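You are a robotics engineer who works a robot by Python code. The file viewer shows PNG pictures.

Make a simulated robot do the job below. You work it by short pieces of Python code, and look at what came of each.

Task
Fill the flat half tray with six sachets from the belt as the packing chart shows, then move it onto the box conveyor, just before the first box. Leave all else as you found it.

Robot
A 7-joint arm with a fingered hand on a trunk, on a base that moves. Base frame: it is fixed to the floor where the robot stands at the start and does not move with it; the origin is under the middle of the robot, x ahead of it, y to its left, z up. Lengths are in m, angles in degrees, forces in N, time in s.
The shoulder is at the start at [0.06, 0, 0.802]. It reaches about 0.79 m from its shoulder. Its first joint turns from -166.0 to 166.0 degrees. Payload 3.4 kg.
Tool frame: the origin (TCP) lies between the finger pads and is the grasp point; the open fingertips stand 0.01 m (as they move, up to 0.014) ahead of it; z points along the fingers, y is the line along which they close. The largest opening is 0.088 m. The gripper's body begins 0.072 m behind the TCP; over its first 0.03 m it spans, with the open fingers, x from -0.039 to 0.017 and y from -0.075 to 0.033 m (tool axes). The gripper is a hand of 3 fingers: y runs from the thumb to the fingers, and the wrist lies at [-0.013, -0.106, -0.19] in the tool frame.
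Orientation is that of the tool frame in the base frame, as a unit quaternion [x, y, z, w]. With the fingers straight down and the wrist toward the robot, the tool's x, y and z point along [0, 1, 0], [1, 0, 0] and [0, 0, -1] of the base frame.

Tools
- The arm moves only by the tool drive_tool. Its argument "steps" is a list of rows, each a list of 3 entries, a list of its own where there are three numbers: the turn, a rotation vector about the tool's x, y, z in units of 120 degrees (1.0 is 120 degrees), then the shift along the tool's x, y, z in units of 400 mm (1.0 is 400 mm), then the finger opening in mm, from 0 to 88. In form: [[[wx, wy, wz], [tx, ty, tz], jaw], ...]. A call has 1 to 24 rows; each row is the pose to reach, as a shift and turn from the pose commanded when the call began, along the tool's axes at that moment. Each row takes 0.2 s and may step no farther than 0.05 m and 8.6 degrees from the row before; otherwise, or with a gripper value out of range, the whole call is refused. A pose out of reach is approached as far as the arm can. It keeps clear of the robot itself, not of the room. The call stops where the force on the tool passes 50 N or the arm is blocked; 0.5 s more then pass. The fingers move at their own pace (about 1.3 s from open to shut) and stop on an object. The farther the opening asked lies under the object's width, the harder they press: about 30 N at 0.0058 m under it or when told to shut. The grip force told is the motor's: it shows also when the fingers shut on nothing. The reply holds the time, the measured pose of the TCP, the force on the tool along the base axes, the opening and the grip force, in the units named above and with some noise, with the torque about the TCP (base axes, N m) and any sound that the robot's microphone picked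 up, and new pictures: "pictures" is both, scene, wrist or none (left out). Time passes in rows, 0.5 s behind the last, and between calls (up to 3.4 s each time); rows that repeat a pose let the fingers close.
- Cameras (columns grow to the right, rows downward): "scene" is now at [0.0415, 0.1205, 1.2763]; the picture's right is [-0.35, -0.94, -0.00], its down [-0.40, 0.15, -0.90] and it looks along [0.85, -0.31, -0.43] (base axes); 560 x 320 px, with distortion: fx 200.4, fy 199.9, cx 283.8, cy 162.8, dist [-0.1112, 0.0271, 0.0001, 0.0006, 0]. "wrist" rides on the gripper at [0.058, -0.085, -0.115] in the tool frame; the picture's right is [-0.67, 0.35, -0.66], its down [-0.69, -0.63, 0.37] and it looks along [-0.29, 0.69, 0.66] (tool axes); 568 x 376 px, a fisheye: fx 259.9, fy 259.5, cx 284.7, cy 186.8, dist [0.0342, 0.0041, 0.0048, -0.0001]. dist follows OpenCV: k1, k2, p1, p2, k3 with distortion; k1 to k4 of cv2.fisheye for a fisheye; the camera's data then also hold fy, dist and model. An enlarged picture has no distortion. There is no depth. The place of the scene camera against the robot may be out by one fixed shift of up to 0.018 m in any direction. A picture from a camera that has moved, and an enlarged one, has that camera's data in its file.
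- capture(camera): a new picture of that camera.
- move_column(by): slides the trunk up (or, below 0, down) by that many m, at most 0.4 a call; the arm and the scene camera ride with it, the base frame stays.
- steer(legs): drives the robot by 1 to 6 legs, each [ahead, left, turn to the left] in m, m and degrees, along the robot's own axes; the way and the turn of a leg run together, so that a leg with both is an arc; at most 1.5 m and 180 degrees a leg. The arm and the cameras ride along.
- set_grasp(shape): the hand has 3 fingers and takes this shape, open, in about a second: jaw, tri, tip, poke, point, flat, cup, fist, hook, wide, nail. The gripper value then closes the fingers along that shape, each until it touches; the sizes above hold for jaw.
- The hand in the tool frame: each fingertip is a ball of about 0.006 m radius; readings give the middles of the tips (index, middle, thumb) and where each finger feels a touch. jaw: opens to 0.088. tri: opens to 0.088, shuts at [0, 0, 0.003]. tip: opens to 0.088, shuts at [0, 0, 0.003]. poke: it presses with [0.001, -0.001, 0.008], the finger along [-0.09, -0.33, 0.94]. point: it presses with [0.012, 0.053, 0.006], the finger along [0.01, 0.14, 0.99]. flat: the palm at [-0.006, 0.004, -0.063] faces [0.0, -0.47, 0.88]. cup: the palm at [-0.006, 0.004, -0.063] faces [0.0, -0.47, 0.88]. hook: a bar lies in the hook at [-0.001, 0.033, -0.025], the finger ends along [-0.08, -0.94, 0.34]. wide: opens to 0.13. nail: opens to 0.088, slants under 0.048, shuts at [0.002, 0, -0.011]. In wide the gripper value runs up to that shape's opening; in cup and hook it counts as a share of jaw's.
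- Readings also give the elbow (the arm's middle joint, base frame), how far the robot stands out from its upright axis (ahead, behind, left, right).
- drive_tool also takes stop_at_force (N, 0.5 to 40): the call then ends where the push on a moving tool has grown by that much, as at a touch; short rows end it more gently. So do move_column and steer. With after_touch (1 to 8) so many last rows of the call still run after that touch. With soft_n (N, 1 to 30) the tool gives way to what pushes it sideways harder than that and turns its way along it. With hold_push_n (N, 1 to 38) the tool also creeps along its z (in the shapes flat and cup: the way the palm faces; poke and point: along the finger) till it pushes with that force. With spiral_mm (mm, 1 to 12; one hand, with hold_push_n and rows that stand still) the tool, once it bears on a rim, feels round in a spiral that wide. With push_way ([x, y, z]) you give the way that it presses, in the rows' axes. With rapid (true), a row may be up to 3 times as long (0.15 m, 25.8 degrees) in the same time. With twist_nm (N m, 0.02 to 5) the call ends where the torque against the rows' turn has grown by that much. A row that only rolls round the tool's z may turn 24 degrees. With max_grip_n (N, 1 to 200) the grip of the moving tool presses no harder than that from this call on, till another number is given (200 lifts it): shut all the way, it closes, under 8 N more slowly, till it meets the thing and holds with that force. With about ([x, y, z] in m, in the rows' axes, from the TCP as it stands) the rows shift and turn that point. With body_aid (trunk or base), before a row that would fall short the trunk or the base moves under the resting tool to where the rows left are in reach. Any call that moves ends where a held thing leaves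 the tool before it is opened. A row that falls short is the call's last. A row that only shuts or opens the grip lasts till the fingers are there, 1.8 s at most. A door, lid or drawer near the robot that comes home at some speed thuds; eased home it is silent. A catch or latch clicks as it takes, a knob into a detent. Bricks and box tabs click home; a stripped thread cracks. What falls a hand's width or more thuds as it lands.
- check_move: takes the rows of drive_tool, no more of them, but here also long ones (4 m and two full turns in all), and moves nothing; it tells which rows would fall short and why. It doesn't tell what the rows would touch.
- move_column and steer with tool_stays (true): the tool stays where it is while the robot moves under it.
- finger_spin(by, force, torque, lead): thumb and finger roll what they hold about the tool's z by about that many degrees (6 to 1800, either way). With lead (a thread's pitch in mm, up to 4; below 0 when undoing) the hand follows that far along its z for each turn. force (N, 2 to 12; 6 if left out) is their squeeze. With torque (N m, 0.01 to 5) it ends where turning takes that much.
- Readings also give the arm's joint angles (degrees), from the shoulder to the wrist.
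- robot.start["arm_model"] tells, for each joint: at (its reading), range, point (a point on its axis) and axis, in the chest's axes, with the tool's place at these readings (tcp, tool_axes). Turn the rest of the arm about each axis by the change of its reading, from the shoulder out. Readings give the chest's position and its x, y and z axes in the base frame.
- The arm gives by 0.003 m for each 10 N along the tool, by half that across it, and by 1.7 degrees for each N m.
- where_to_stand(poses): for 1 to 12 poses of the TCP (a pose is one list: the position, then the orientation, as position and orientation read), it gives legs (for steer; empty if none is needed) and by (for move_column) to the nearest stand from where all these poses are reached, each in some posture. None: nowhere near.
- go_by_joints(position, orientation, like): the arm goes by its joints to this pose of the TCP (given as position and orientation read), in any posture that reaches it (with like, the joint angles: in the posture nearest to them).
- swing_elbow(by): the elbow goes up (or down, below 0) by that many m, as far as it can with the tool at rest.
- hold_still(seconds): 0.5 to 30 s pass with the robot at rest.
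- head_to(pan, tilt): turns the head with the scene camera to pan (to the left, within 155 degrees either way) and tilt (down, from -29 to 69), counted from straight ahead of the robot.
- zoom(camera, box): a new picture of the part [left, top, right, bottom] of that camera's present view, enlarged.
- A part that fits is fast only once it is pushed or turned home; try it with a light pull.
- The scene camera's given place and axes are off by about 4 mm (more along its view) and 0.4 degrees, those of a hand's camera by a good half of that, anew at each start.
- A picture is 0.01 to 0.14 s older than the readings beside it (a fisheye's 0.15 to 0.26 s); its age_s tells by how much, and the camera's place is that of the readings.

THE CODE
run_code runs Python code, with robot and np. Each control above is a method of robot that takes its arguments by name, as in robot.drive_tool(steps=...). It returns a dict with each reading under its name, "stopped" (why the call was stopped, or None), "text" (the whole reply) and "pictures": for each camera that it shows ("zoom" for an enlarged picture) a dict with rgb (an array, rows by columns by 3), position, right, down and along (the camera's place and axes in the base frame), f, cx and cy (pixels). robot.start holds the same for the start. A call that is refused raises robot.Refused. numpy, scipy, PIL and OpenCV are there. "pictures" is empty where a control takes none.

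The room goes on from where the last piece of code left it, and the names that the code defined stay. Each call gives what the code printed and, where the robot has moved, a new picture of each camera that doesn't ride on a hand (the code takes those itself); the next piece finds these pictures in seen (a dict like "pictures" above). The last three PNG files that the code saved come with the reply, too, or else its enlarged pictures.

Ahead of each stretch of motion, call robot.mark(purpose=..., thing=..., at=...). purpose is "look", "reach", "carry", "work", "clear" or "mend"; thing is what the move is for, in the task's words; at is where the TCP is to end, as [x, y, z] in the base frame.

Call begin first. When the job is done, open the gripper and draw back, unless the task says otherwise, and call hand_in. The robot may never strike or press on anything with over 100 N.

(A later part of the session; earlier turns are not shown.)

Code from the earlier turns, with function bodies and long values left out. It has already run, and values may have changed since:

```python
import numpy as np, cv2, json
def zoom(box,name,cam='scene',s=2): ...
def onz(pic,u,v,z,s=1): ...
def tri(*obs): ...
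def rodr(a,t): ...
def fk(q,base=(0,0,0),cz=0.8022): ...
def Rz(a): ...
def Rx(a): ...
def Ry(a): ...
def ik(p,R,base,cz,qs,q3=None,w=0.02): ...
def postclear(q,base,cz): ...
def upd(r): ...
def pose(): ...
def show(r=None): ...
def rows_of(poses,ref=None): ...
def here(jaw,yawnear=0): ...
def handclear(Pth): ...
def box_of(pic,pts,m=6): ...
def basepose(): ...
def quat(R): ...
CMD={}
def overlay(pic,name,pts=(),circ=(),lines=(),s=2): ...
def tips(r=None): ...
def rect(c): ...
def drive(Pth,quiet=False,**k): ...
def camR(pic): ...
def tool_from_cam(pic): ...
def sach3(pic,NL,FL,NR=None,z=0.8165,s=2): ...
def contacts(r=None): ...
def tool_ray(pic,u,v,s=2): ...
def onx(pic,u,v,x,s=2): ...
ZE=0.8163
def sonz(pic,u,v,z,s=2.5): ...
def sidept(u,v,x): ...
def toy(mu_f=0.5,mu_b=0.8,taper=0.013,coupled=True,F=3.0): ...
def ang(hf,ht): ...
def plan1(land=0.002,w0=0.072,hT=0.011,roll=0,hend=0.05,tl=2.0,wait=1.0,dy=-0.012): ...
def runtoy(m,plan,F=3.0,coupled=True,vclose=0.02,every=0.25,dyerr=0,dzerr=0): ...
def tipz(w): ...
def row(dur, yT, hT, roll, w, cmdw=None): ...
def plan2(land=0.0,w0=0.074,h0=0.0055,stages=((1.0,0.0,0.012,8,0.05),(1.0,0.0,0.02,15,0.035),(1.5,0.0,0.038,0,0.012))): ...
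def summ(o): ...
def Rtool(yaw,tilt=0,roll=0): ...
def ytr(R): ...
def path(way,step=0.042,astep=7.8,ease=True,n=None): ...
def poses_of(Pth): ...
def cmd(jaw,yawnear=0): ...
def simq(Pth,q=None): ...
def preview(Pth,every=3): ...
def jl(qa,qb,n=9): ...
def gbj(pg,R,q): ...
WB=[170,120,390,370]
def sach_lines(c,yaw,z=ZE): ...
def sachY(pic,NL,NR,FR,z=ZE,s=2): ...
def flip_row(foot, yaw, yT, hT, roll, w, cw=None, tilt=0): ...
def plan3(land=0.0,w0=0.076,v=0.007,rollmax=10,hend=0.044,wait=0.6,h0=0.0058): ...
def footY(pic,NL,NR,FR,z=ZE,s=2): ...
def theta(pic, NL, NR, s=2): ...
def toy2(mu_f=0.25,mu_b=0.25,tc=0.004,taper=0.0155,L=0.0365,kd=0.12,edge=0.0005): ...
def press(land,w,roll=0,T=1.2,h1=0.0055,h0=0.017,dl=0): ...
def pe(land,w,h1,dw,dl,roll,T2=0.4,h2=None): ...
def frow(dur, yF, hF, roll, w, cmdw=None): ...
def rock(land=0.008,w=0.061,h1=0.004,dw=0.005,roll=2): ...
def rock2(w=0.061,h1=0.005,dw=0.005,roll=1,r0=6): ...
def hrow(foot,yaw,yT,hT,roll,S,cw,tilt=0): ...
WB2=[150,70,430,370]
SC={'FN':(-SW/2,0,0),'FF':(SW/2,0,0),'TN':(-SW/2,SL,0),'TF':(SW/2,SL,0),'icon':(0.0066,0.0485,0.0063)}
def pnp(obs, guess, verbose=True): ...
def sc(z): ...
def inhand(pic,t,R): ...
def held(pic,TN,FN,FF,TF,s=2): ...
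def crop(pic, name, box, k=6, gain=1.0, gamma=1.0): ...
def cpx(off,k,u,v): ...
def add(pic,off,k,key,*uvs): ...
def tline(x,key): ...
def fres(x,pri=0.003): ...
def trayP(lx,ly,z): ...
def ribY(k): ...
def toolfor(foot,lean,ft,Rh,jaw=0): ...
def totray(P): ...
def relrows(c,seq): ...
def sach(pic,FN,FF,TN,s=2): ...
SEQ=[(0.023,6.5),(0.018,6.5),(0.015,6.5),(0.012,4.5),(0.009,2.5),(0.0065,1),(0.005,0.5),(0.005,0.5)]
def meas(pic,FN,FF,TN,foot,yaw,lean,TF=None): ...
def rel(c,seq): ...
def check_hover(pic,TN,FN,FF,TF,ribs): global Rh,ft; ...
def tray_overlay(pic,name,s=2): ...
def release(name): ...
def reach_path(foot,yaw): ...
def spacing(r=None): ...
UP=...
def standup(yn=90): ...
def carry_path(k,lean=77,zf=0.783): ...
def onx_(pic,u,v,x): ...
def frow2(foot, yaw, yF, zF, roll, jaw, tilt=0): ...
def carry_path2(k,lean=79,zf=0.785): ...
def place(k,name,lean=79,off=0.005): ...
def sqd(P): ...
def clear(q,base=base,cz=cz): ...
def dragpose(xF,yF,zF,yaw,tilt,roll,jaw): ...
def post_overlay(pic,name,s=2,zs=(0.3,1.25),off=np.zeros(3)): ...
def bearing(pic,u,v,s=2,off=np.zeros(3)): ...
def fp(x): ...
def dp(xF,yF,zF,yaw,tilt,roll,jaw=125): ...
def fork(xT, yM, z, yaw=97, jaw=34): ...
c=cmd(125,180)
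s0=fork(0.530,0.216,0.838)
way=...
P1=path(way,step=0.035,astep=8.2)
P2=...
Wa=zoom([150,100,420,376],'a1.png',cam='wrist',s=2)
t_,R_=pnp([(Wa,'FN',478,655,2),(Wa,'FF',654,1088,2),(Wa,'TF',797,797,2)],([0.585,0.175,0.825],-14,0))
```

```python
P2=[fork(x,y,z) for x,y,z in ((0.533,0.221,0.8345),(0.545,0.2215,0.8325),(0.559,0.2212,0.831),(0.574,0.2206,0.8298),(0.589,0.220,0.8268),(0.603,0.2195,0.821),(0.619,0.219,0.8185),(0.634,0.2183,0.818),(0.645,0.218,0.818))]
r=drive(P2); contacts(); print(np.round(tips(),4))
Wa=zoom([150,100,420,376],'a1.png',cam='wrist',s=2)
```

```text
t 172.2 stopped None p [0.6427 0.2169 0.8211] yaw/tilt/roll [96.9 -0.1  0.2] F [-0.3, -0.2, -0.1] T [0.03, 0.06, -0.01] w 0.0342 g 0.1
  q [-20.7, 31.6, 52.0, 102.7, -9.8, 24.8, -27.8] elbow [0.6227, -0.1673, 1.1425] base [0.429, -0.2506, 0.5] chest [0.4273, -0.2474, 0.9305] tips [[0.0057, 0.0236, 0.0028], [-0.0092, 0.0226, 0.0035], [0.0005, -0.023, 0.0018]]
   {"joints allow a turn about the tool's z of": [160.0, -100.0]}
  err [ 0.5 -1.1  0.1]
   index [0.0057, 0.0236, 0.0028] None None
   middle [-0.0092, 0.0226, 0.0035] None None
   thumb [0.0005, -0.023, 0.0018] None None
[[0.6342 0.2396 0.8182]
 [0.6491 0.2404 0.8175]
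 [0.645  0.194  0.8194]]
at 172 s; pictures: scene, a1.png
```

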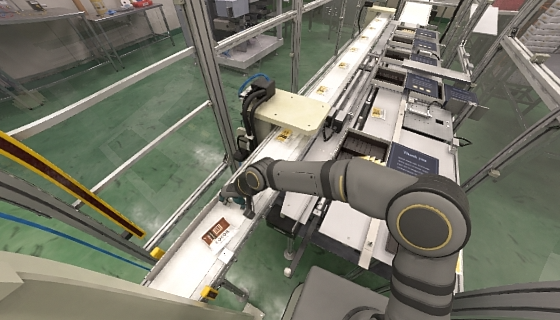

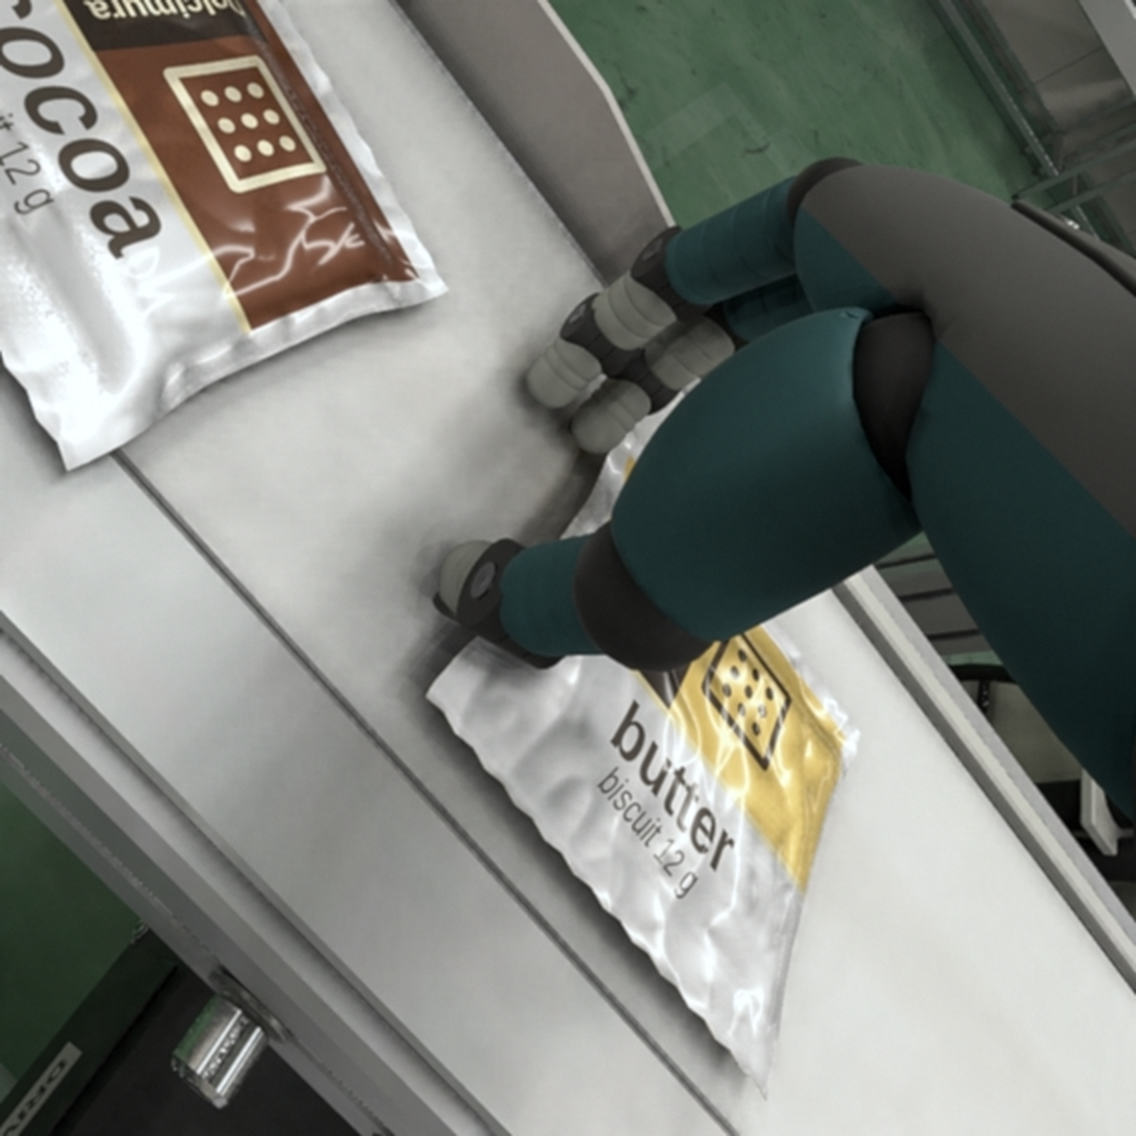

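```python
a_,b_,c_=[np.array(onz(Wa,*uv,ZE,2)) for uv in ((425,693),(765,1100),(859,735))]; print(a_.round(4),b_.round(4),c_.round(4))
d_=b_-a_; y5=np.degrees(np.arctan2(d_[1],d_[0]))+90; f5=((a_+b_)/2)[:2]; print(f5,y5,np.linalg.norm(d_))
print('cocoa',np.round(onz(Wa,67,471,ZE,2),4),np.round(onz(Wa,447,291,ZE,2),4))
hv=hrow(f5,y5,0.007,0.028,6.5,0.0726,60); c=cmd(34,90)
Pth=path([c,[c[0]+0.002,c[1],0.838,c[3]-2,0,1,40],[c[0]+0.03,hv[1],0.843,y5+3,0,5,60],hv],step=0.02); Pth[0,6]=34; Pth[1:,6]=60; print(np.round(Pth,3))
robot.mark(purpose='reach',thing='butter sachet (5)',at=[float(hv[0]),float(hv[1]),0.818])
r=drive(Pth)
Wa=zoom(WB,'a1.png',cam='wrist',s=2)
```

```text
[0.6492 0.178  0.8163] [0.7438 0.1711 0.8163] [0.7496 0.2446 0.8163]
[0.6965 0.1745] 85.79275124351457 0.0948563929340006
cocoa [0.5901 0.165  0.8163] [0.6071 0.2355 0.8163]
[[ 0.643  0.218  0.831 96.189  0.     0.368 34.   ]
 [ 0.655  0.218  0.842 91.961  0.     2.953 60.   ]
 [ 0.674  0.218  0.843 88.592  0.     5.108 60.   ]
 [ 0.692  0.218  0.84  86.362  0.     6.289 60.   ]
 [ 0.7    0.218  0.837 85.793  0.     6.5   60.   ]]
t 173.6 stopped None p [0.6998 0.218  0.8373] yaw/tilt/roll [85.9 -0.1  6.4] F [0.1, 0.1, 0.6] T [0.0, 0.01, 0.0] w 0.0578 g 0.1
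  q [-28.0, 32.2, 41.5, 90.8, -13.5, 35.9, -16.9] elbow [0.6158, -0.1525, 1.136] base [0.429, -0.2506, 0.5] chest [0.4273, -0.2474, 0.9305] tips [[0.0054, 0.0357, 0.0029], [-0.0091, 0.0358, 0.0025], [-0.0006, -0.0373, 0.0018]]
   {"joints allow a turn about the tool's z of": [130.0, -70.0]}
  err [0.1 0.2 0.4]
at 174 s; pictures: scene, a1.png
```

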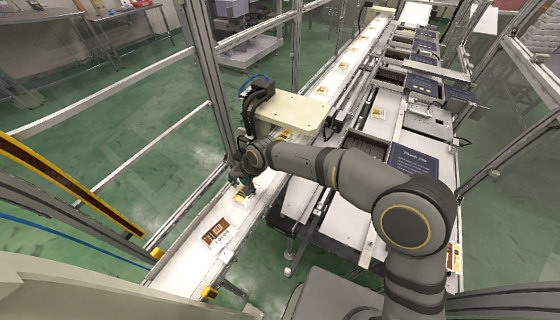

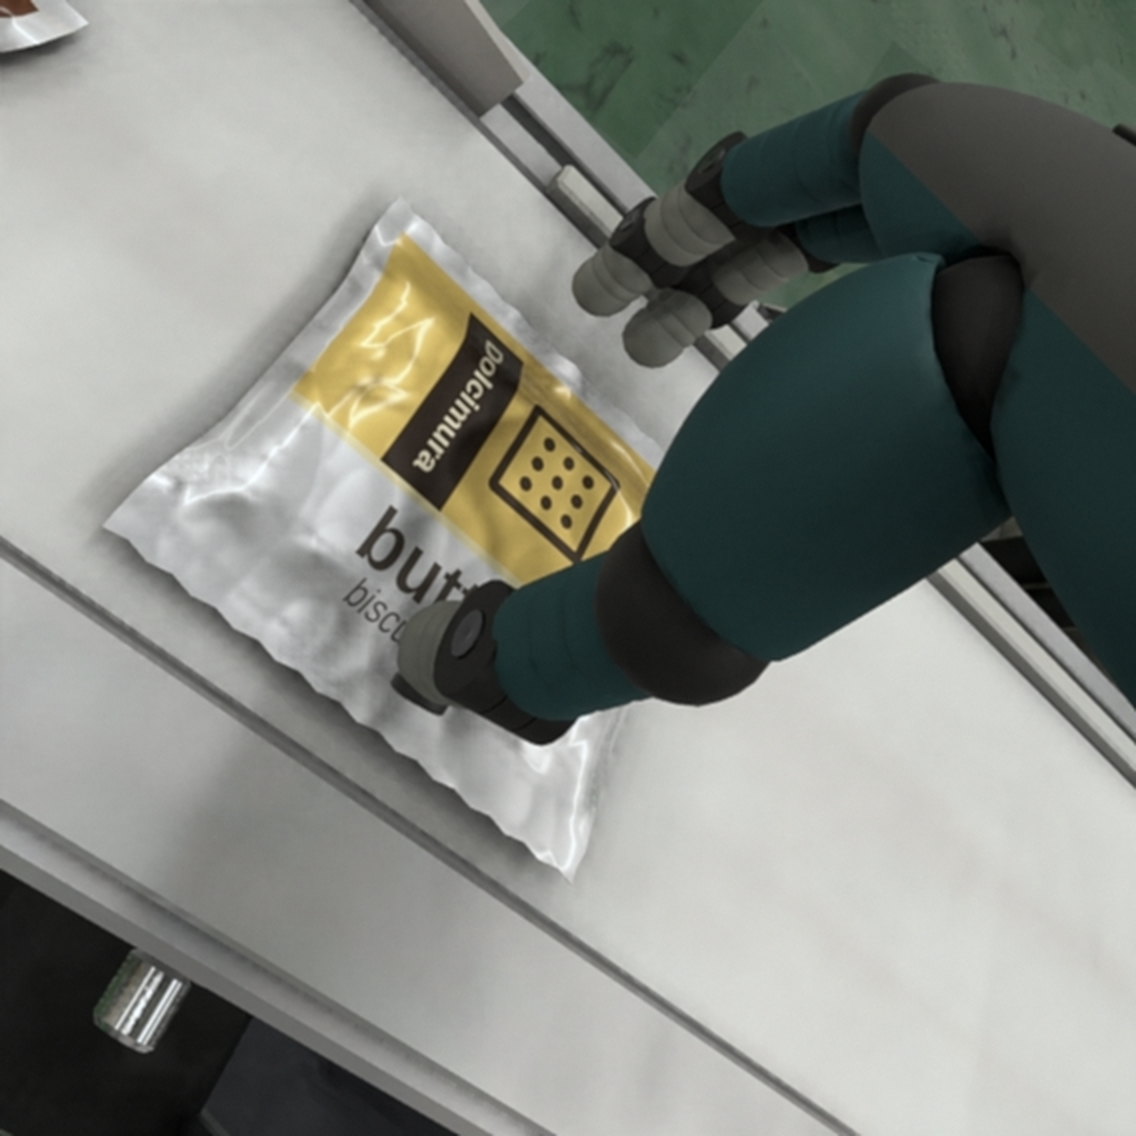

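```python
f5b,y5b=sach(Wa,(102,528),(572,883),(402,197)); print(tool_from_cam(Wa)[0].round(4))
f5=np.array([f5b[0]-0.001,(f5b[1]*2+f5[1])/3]); y5=(y5+y5b)/2
Pth=[hrow(f5,y5,0.007,h,ro,0.0726,60) for h,ro in SEQ]
r=drive(Pth); contacts(); print(np.round(tips(),4))
Wa=zoom(WB,'a1.png',cam='wrist',s=2)
```

```text
foot [0.701  0.1746 0.8163] w 0.0928 l 0.0723 yaw -4.3 / -4.9
[0.6991 0.2177 0.838 ]
t 175.8 stopped None p [0.703  0.2184 0.8197] yaw/tilt/roll [85.9 -0.4  0.3] F [-1.0, -1.1, 5.3] T [0.14, 0.0, 0.0] w 0.0602 g 0.1
  q [-23.0, 32.6, 44.1, 97.5, -11.8, 24.7, -20.7] elbow [0.624, -0.1644, 1.1384] base [0.429, -0.2506, 0.5] chest [0.4256, -0.2469, 0.9307] tips [[0.0054, 0.0357, 0.0029], [-0.0097, 0.0353, 0.0031], [0.0002, -0.0366, 0.0027]]
   {'touch': [None, [-0.007, 0.0343, 0.0107], [0.0004, -0.0319, 0.0072]], "joints allow a turn about the tool's z of": [140.0, -80.0]}
  err [-0.2  0.6  2. ]
   index [0.0054, 0.0357, 0.0029] None None
   middle [-0.0097, 0.0353, 0.0031] [-0.007, 0.0343, 0.0107] [ 2.7 -1.   7.6]
   thumb [0.0002, -0.0366, 0.0027] [0.0004, -0.0319, 0.0072] [0.2 4.7 4.5]
[[0.7002 0.2544 0.8166]
 [0.7152 0.2529 0.8165]
 [0.7002 0.1819 0.8172]]
at 176 s; pictures: scene, a1.png
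```

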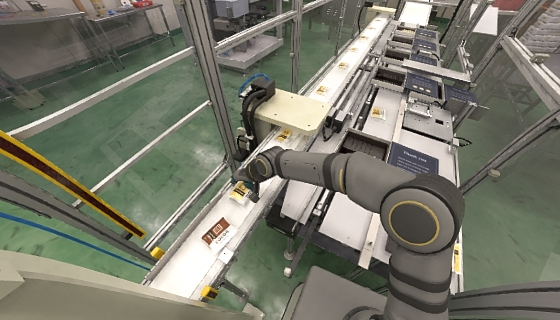

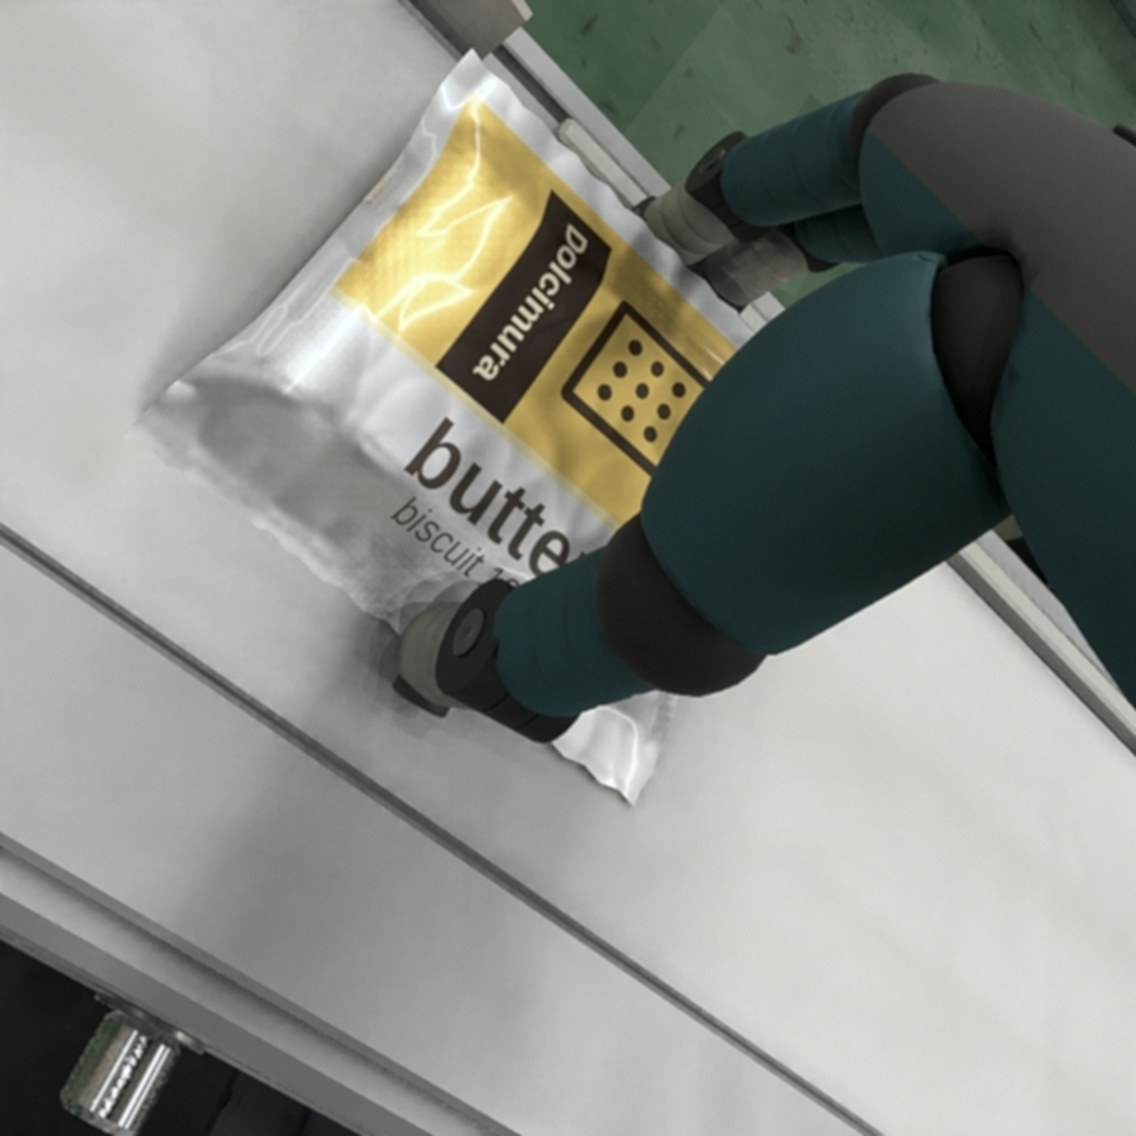

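```python
ok=standup()
Wa=zoom(WB2,'a1.png',cam='wrist',s=2)
```

```text
t 177.6 stopped None p [0.7023 0.2132 0.8224] yaw/tilt/roll [85.8  0.1  3.1] F [-0.7, -0.8, 1.1] T [-0.1, -0.04, 0.01] w 0.0315 g 9.3
  q [-24.4, 32.2, 43.1, 95.8, -12.2, 28.7, -19.4] elbow [0.6221, -0.1568, 1.1374] base [0.429, -0.2506, 0.5] chest [0.4257, -0.2468, 0.9307] tips [[0.0046, 0.0165, 0.003], [-0.0089, 0.02, 0.0027], [0.0003, -0.0225, 0.0024]]
   {'touch': [[0.0072, 0.0228, -0.0439], None, [0.0011, -0.0185, 0.0027]], "joints allow a turn about the tool's z of": [140.0, -80.0]}
  err [-0.5  0.4  0.7]
   index [0.0046, 0.0165, 0.003] [0.0072, 0.0228, -0.0439] [  2.6   6.3 -46.9]
   middle [-0.0089, 0.02, 0.0027] None None
   thumb [0.0003, -0.0225, 0.0024] [0.0011, -0.0185, 0.0027] [0.8 4.  0.3]
spacing 0.04075
at 178 s; pictures: scene, a1.png
```

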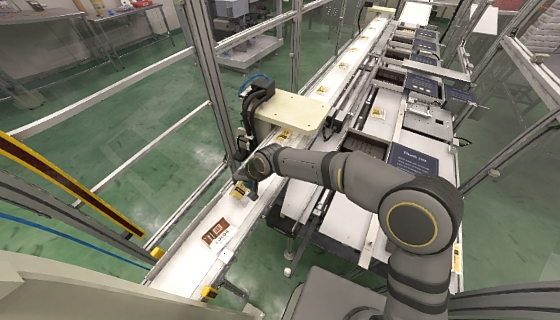

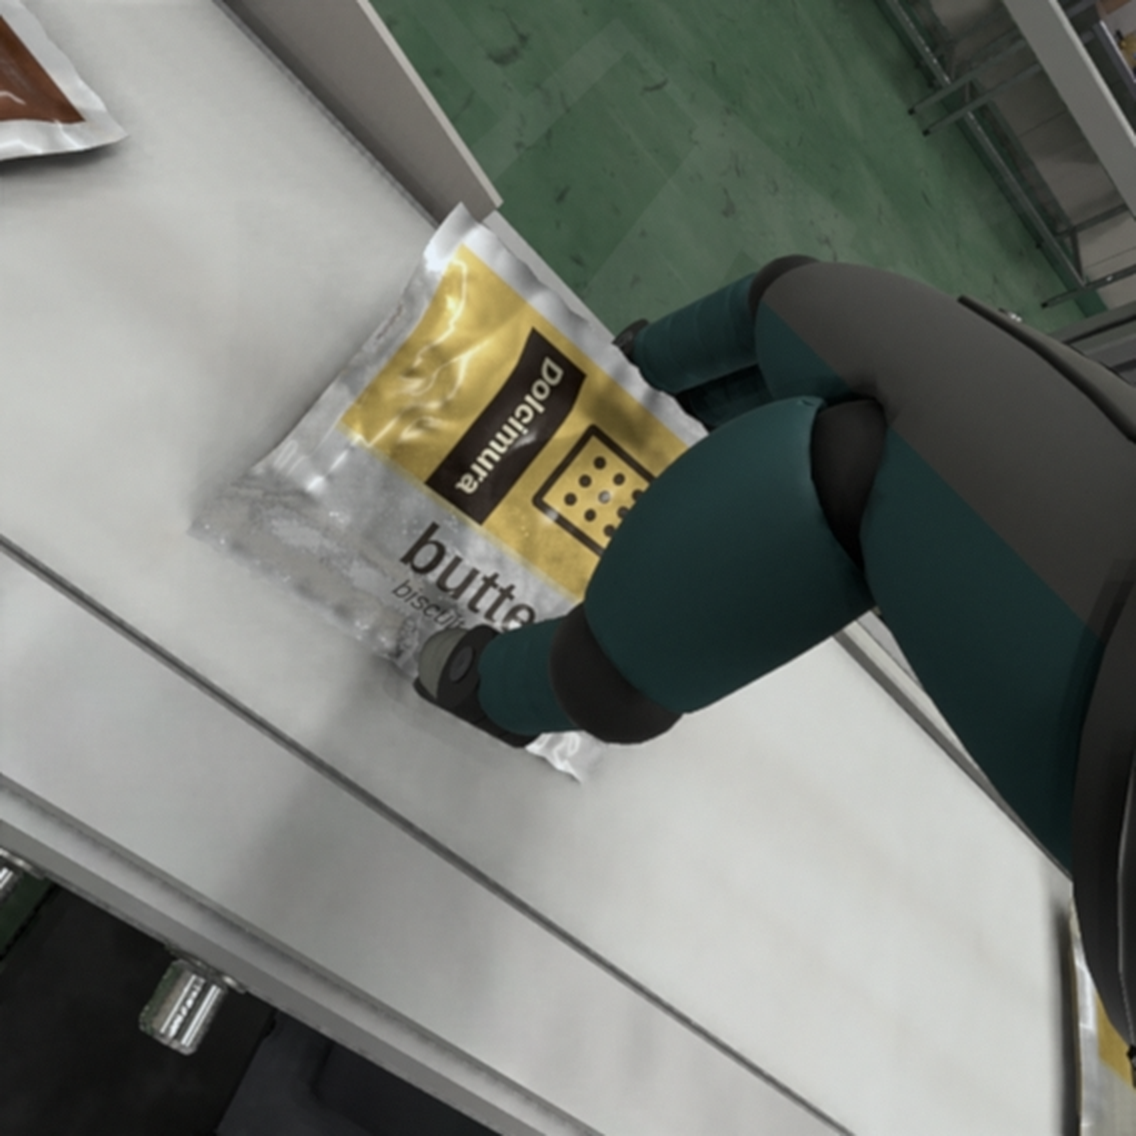

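```python
c1=cmd(22,90)
r=drive(rel(c1,[(-0.001,0.001,3,17)]+[(dy,z-c1[2],ro,j) for dy,z,ro,j in UP]),max_grip_n=7); contacts()
Wa=zoom(WB2,'a1.png',cam='wrist',s=2)
```

```text
t 180.6 stopped None p [0.7029 0.2001 0.8511] yaw/tilt/roll [85.9  0.1  0.1] F [-0.7, 0.0, -0.5] T [0.01, -0.04, 0.02] w 0.0139 g 6.8
  q [-16.3, 27.1, 49.5, 100.0, -6.9, 28.2, -23.9] elbow [0.6082, -0.1841, 1.1503] base [0.429, -0.2506, 0.5] chest [0.4258, -0.2466, 0.9307] tips [[0.005, 0.0136, 0.0029], [-0.0092, 0.0054, 0.0022], [-0.0006, -0.0151, 0.0025]]
   {'mean force': [-0.21, -0.14, 0.04], 'touch': [None, [-0.0076, 0.0002, 0.0031], [-0.0008, -0.01, 0.0039]], "joints allow a turn about the tool's z of": [150.0, -90.0]}
  err [ 1.  -0.7 -0.9]
   index [0.005, 0.0136, 0.0029] None None
   middle [-0.0092, 0.0054, 0.0022] [-0.0076, 0.0002, 0.0031] [ 1.6 -5.2  0.9]
   thumb [-0.0006, -0.0151, 0.0025] [-0.0008, -0.01, 0.0039] [-0.2  5.1  1.4]
at 181 s; pictures: scene, a1.png
```

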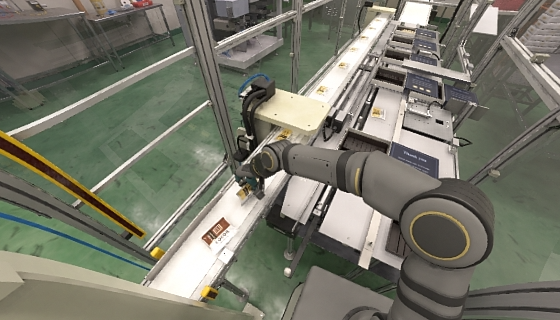

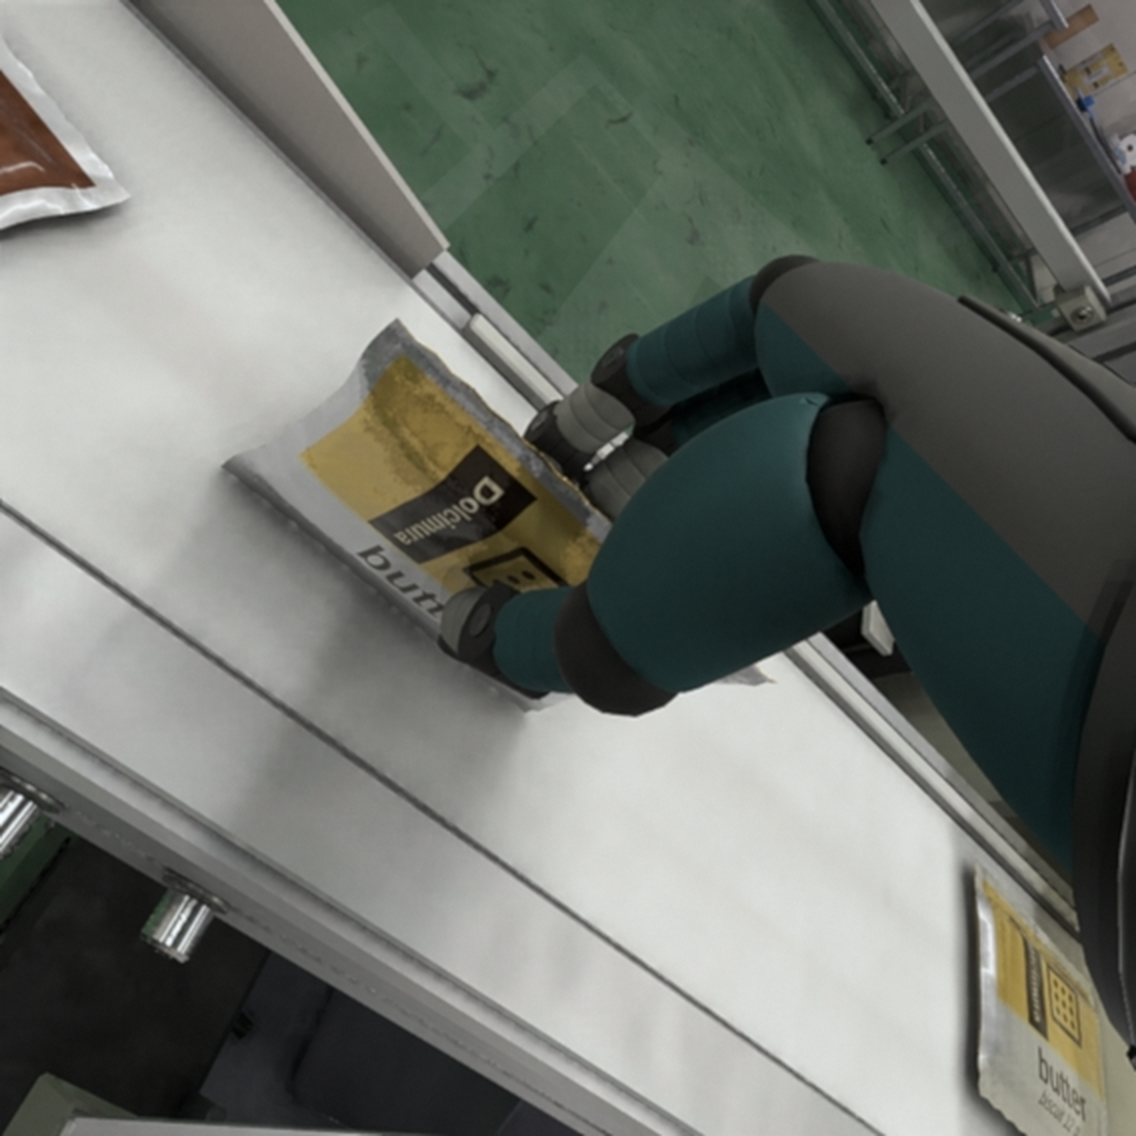

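```python
r=upd(robot.hold_still(seconds=0.5)); show(); contacts()
Wa=zoom(WB2,'a1.png',cam='wrist',s=2)
```

```text
t 181.1 stopped None p [0.7029 0.2001 0.851 ] yaw/tilt/roll [85.9  0.1  0.1] F [-0.2, -1.6, 0.1] T [-0.01, -0.01, -0.01] w 0.0116 g 6.8
  q [-16.3, 27.1, 49.5, 100.0, -6.9, 28.2, -23.9] elbow [0.6082, -0.1841, 1.1503] base [0.429, -0.2506, 0.5] chest [0.4258, -0.2466, 0.9307] tips [[0.0053, 0.0098, 0.0016], [-0.0092, 0.0054, 0.0022], [0.0009, -0.0116, 0.0028]]
   {'mean force': [-0.42, -0.11, -0.06], 'touch': [[0.0067, 0.0059, 0.001], [-0.0084, 0.0008, 0.0015], [-0.0013, -0.0073, 0.001]]}
   index [0.0053, 0.0098, 0.0016] [0.0067, 0.0059, 0.001] [ 1.4 -3.9 -0.6]
   middle [-0.0092, 0.0054, 0.0022] [-0.0084, 0.0008, 0.0015] [ 0.8 -4.6 -0.7]
   thumb [0.0009, -0.0116, 0.0028] [-0.0013, -0.0073, 0.001] [-2.2  4.3 -1.8]
at 181 s; pictures: scene, a1.png
```

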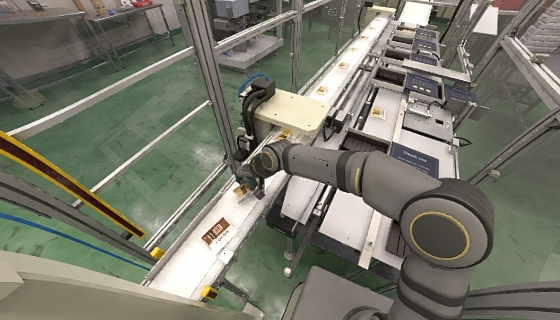

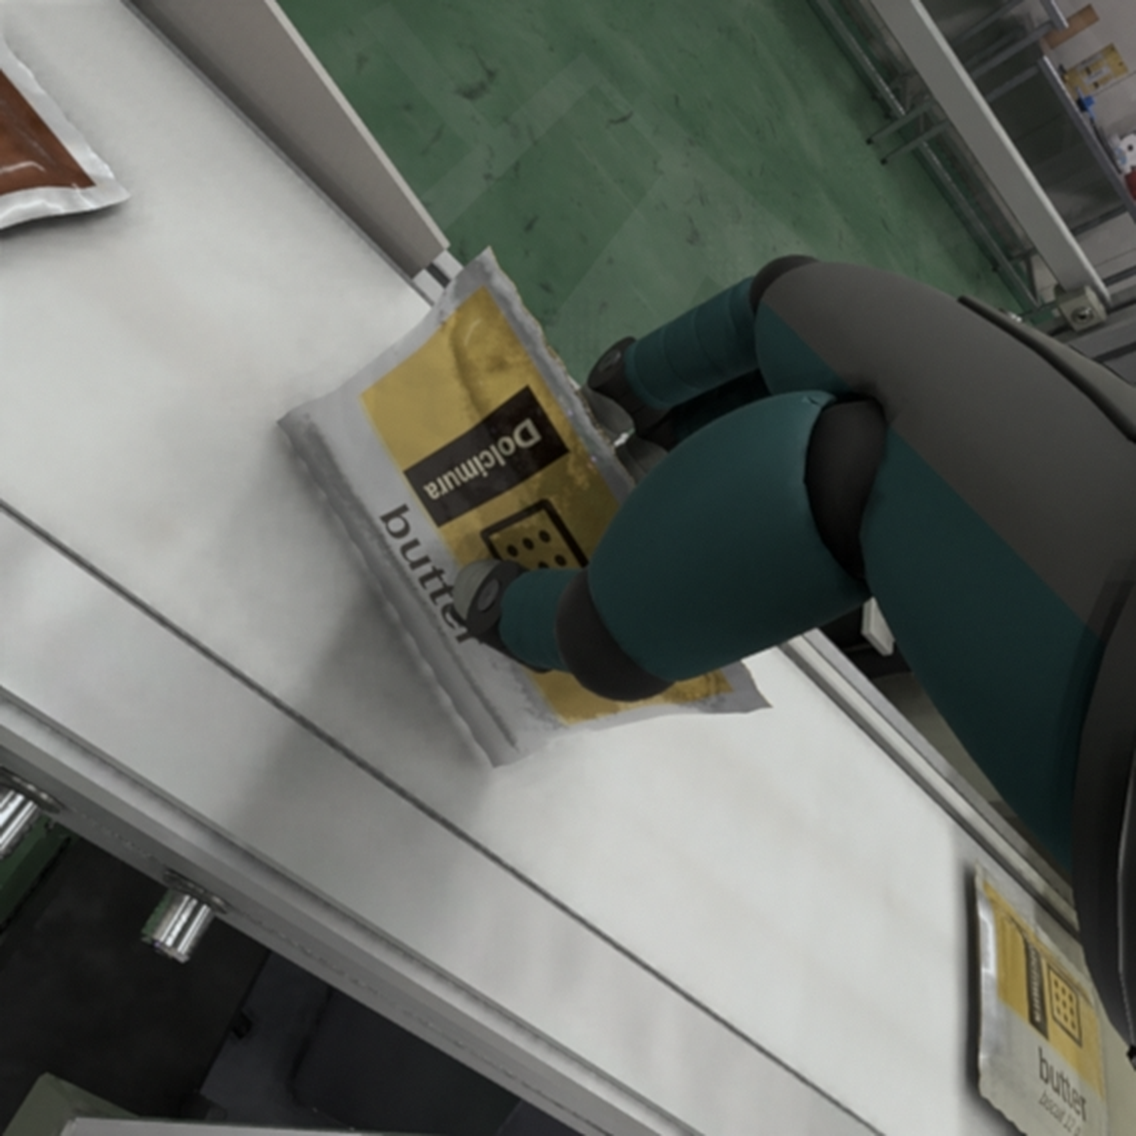

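```python
ft,Rh=held(Wa,(490,246),(277,424),(494,767),(773,707))
Pth,w=carry_path(5,lean=80,zf=0.788); print(len(Pth),np.round(w,4)); preview(Pth,5)
```

```text
in hand: foot [ 0.003  -0.0019  0.0404] rotvec [ 6.   0.2 19.6] rms 0.19
22 [  0.7753  -0.3205   0.8281 -73.5756   2.1885   3.5977   0.    ]
    1 [ 0.71   0.19   0.872 81.248  0.     0.   ] [-14.  23.  49. 101.  -5.  29. -21.] [ 0.6  -0.19  1.16] [0.367 0.305 0.317 0.249]
    6 [ 0.759  0.054  0.91  40.154  0.     0.   ] [ -1. -10.  43. 121.   6.  30.   2.] [ 0.46 -0.22  1.19] [0.348 0.302 0.327 0.276]
    11 [ 0.793 -0.071  0.91  -0.941  0.     0.   ] [ 18. -26.  48. 129.  -0.  37.  33.] [ 0.4  -0.19  1.17] [0.31  0.293 0.356 0.342]
    16 [  0.791  -0.152   0.906 -42.025   0.459   0.604] [ 40. -35.  59. 128.  -2.  52.  62.] [ 0.4  -0.14  1.15] [0.254 0.252 0.377 0.413]
    21 [  0.775  -0.312   0.843 -69.874   2.188   3.457] [ 61. -30.  57. 141.  -7.  40.  71.] [ 0.46 -0.13  1.17] [0.258 0.258 0.481 0.529]
    22 [  0.775  -0.321   0.828 -73.576   2.188   3.598] [ 67. -28.  62. 141.  -9.  39.  76.] [ 0.47 -0.13  1.17] [0.264 0.264 0.489 0.54 ]
every row is in reach
fingertips at the last pose, as now bent (base frame): [[0.783, -0.328, 0.826], [0.768, -0.327, 0.825], [0.773, -0.308, 0.827]]
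at 181 s; pictures: scene
```

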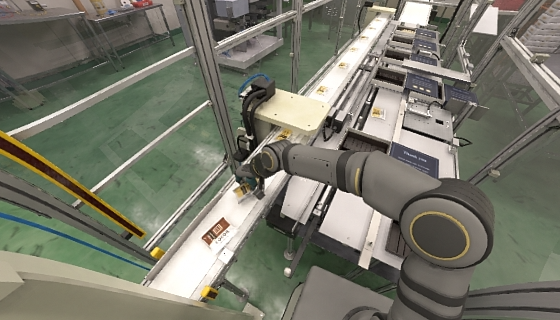

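```python
c=cmd(0,90)
way=[c,[c[0]+0.018,c[1]-0.025,0.888,c[3]-10,0,0,0],[0.765,0.07,0.91,47,0,0,0],[0.80,-0.08,0.91,-3,0,0,0],[0.787,w[1]+0.11,0.895,w[3]+30,w[4]*0.6,w[5]*0.5,0],[w[0],w[1]+0.022,0.86,w[3]+7,w[4],w[5]*0.9,0],w]
Pth=path(way,step=0.045,astep=8.0)
wl=toolfor(trayP(0,ribY(5)-0.005,0.7572),80,ft,Rh); print(len(Pth),simq(list(Pth)+[wl])[-1].round(0))
chk=robot.check_move(steps=rows_of(poses_of(list(Pth)+[wl]),(CMD['p'],CMD['R'])))['text']; print(chk[:200])
if chk.startswith('every row'):
    robot.mark(purpose='carry',thing='butter sachet (5)',at=[0.775,-0.321,0.797])
    r=drive(Pth); contacts()
    Wc=zoom(WB2,'a1.png',cam='wrist',s=2)
    ZT=zoom([378,200,482,292],'a2.png',s=2.5)
```

```text
21 [ 76. -26.  73. 143. -12.  33.  82.]
every row is in reach
fingertips at the last pose, as now bent (base frame): [[0.783, -0.328, 0.795], [0.768, -0.327, 0.794], [0.773, -0.308, 0.796]]
t 185.8 stopped None p [ 0.7746 -0.3205  0.8296] yaw/tilt/roll [-73.5   2.2   3.9] F [-0.8, 1.0, -0.6] T [0.0, 0.02, 0.05] w 0.0069 g 7.2
  q [51.3, -19.1, 49.3, 140.8, -25.0, 41.9, 89.9] elbow [0.4661, -0.1807, 1.1838] base [0.429, -0.2506, 0.5] chest [0.427, -0.2474, 0.9314] tips [[0.0039, 0.0093, 0.0016], [-0.0089, 0.004, 0.0038], [-0.0018, -0.0113, 0.0018]]
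   {'touch': [[0.0062, 0.0052, 0.0029], [-0.0076, -0.0002, 0.0041], [-0.0017, -0.0077, 0.0032]], "joints allow a turn about the tool's z of": [100.0, -10.0]}
  err [-0.7  0.   1.5]
   index [0.0039, 0.0093, 0.0016] [0.0062, 0.0052, 0.0029] [ 2.3 -4.1  1.3]
   middle [-0.0089, 0.004, 0.0038] [-0.0076, -0.0002, 0.0041] [ 1.3 -4.2  0.3]
   thumb [-0.0018, -0.0113, 0.0018] [-0.0017, -0.0077, 0.0032] [0.1 3.6 1.4]
at 186 s; pictures: scene, a1.png, a2.png
```

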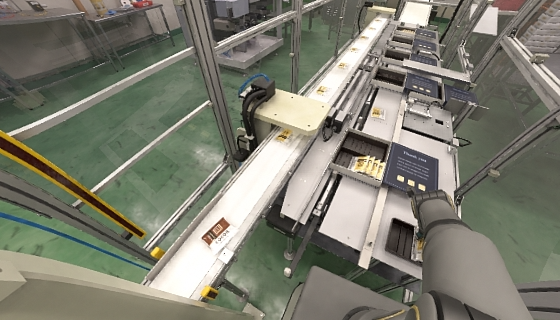

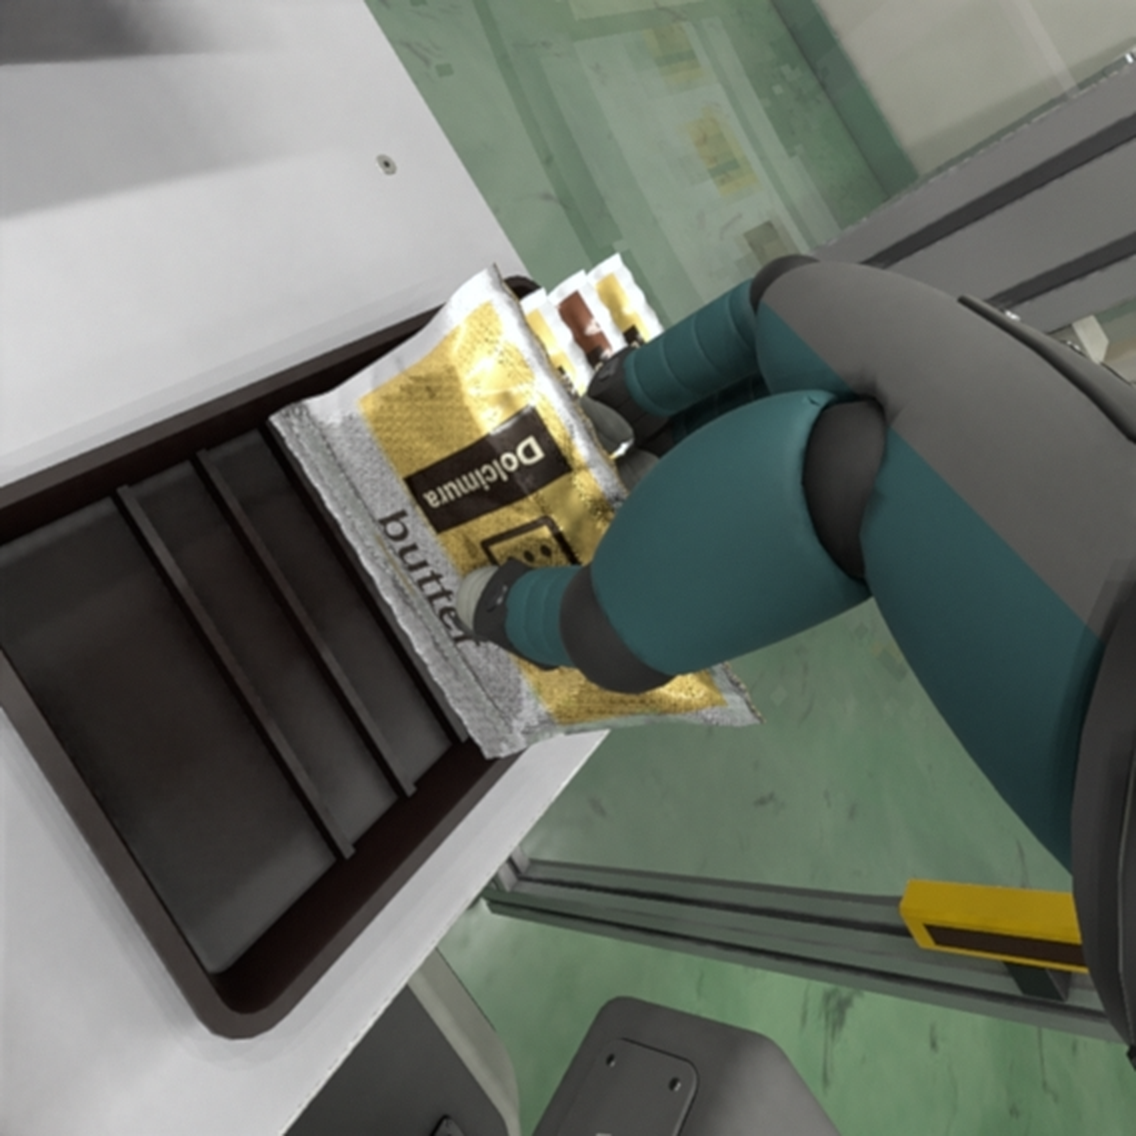

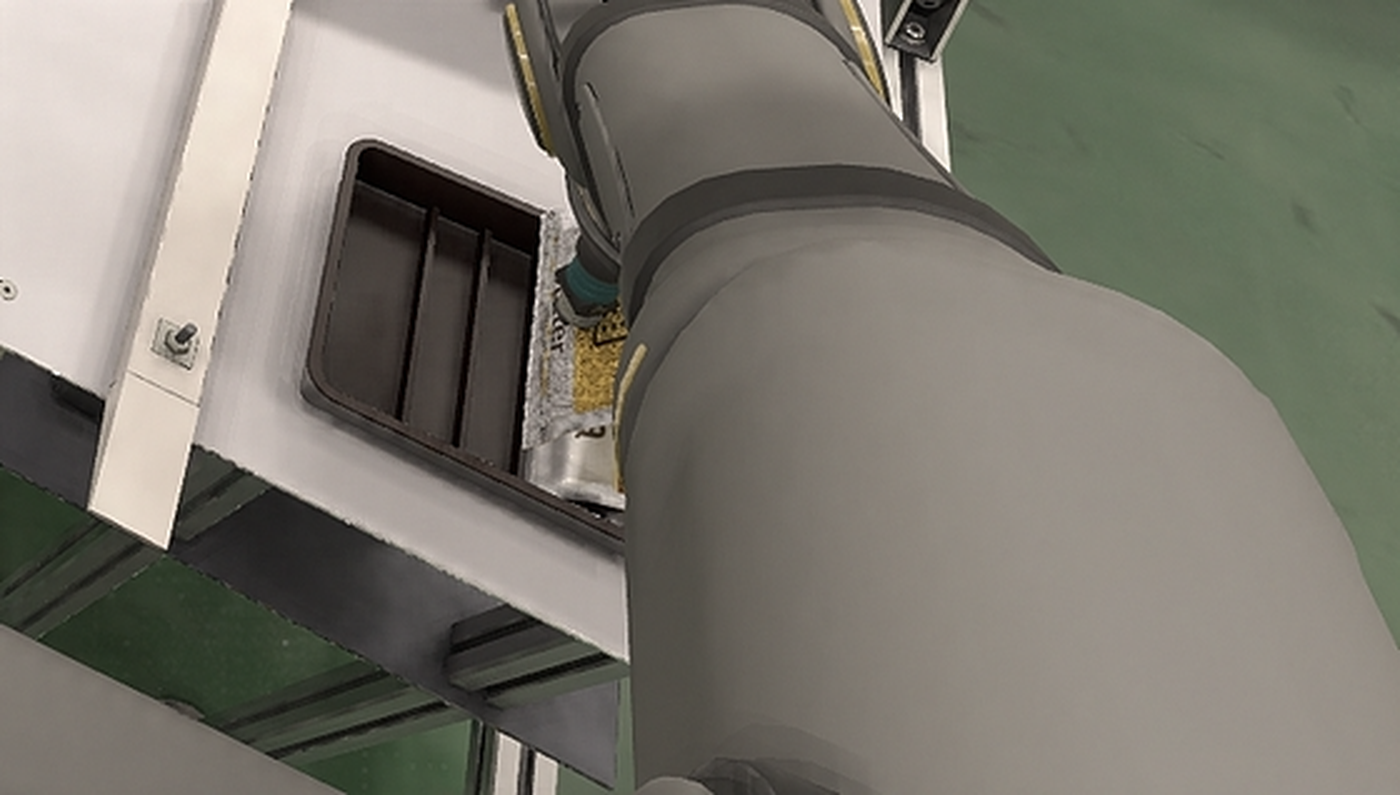

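```python
check_hover(Wc,(496,263),(269,417),(487,760),(763,724),[(5,(202,453),(410,791)),(6,(123,488),(348,853))])
r=place(5,'butter sachet (5)',lean=79)
Wd=zoom(WB2,'a1.png',cam='wrist',s=2)
```

```text
in hand: foot [ 0.0044 -0.0019  0.041 ] rotvec [ 4.   3.7 16.9] rms 0.12
FN [0.0461 0.0302 0.7918]
FF [-0.0468  0.0264  0.786 ]
rib 5 model 0.0314 [array([0.0502, 0.0341]), array([-0.0484,  0.0348])]
rib 6 model 0.0516 [array([0.0507, 0.0537]), array([-0.0482,  0.0546])]
[  0.7765  -0.3227   0.7977 -75.7474  -0.949    7.1411   0.    ]
t 187.1 stopped None p [ 0.776  -0.3228  0.7968] yaw/tilt/roll [-75.7  -0.8   7.2] F [-0.1, 0.3, -0.3] T [-0.02, 0.01, -0.01] w 0.0069 g 7.0
  q [57.2, -7.4, 55.8, 138.8, -34.5, 43.3, 99.9] elbow [0.5025, -0.221, 1.1921] base [0.429, -0.2506, 0.5] chest [0.4271, -0.2475, 0.9314] tips [[0.0039, 0.0093, 0.0016], [-0.0089, 0.004, 0.0038], [-0.0018, -0.0113, 0.0018]]
   {'touch': [[0.0065, 0.0047, 0.0017], [-0.0079, 0.0, 0.0041], [-0.0022, -0.0072, 0.0033]], "joints allow a turn about the tool's z of": [160.0, -20.0]}
  err [-0.5 -0.1 -0.9]
   index [0.0039, 0.0093, 0.0016] [0.0065, 0.0047, 0.0017] [ 2.6 -4.6  0.1]
   middle [-0.0089, 0.004, 0.0038] [-0.0079, 0.0, 0.0041] [ 1.  -4.   0.3]
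   thumb [-0.0018, -0.0113, 0.0018] [-0.0022, -0.0072, 0.0033] [-0.4  4.1  1.5]
at 187 s; pictures: scene, a1.png
```

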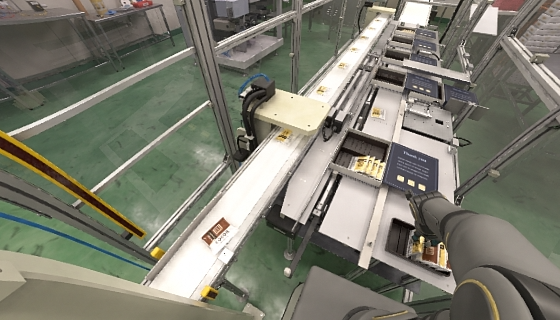

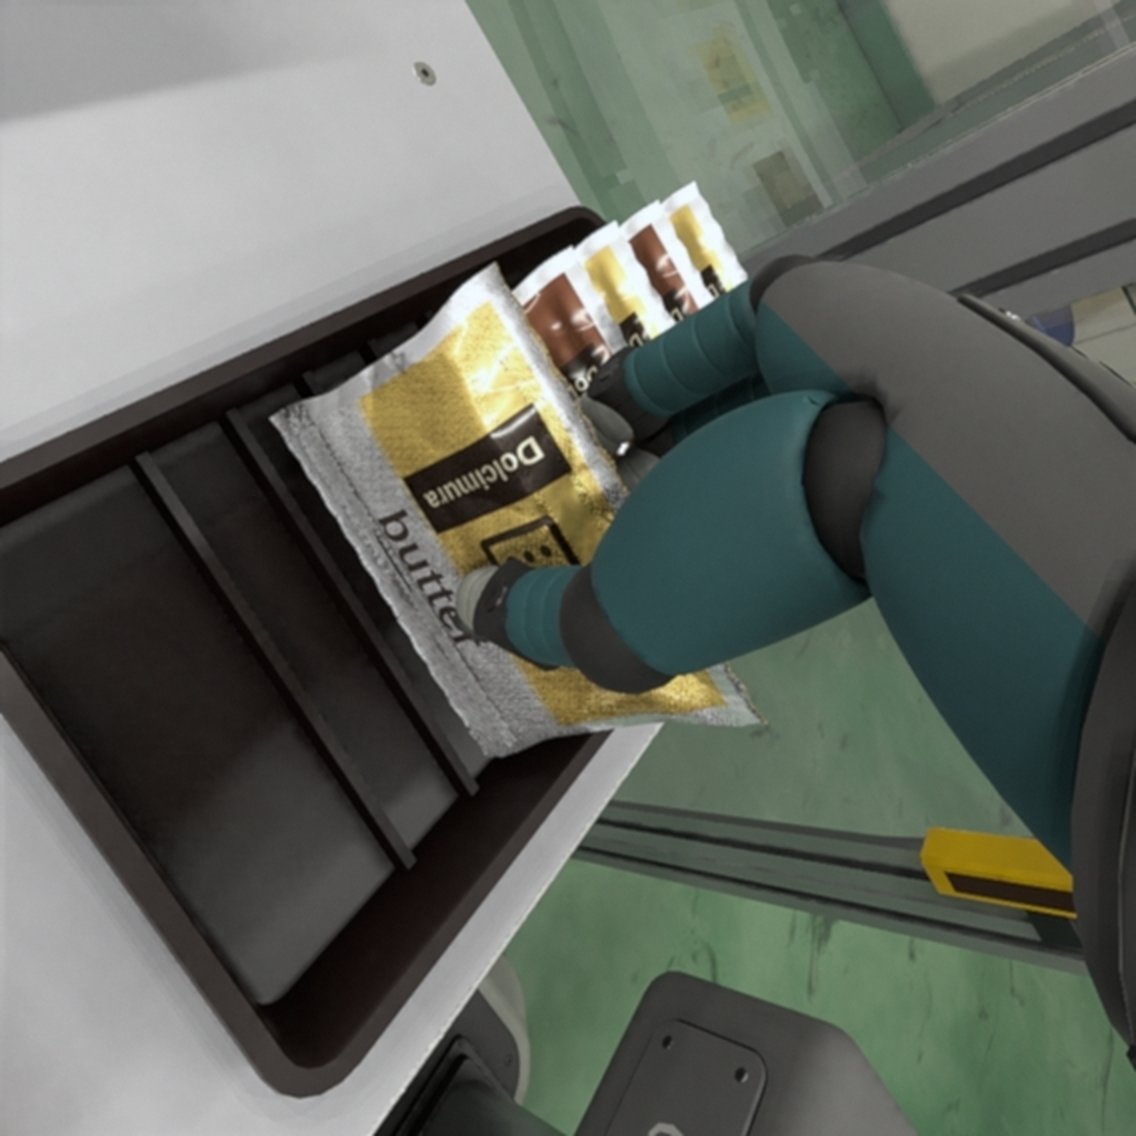

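```python
r=release('butter sachet (5)')
We=zoom(WB2,'a2.png',cam='wrist',s=2)
ZT=zoom([378,200,482,292],'a3.png',s=2.5)
```

```text
t 189.1 stopped None p [ 0.7762 -0.3341  0.8668] yaw/tilt/roll [-75.9  -0.7   7.1] F [0.0, 0.2, -0.2] T [0.0, 0.0, -0.02] w 0.0391 g 0.0
  q [51.2, -19.1, 43.2, 133.2, -19.2, 51.4, 78.5] elbow [0.4659, -0.1858, 1.1854] base [0.429, -0.2506, 0.5] chest [0.4269, -0.2474, 0.9314] tips [[0.0055, 0.0261, 0.0025], [-0.0089, 0.0261, 0.0031], [-0.0005, -0.0257, 0.0019]]
   {"joints allow a turn about the tool's z of": [100.0, -210.0]}
  err [0.3 0.6 1.1]
at 189 s; pictures: scene, a2.png, a3.png
```

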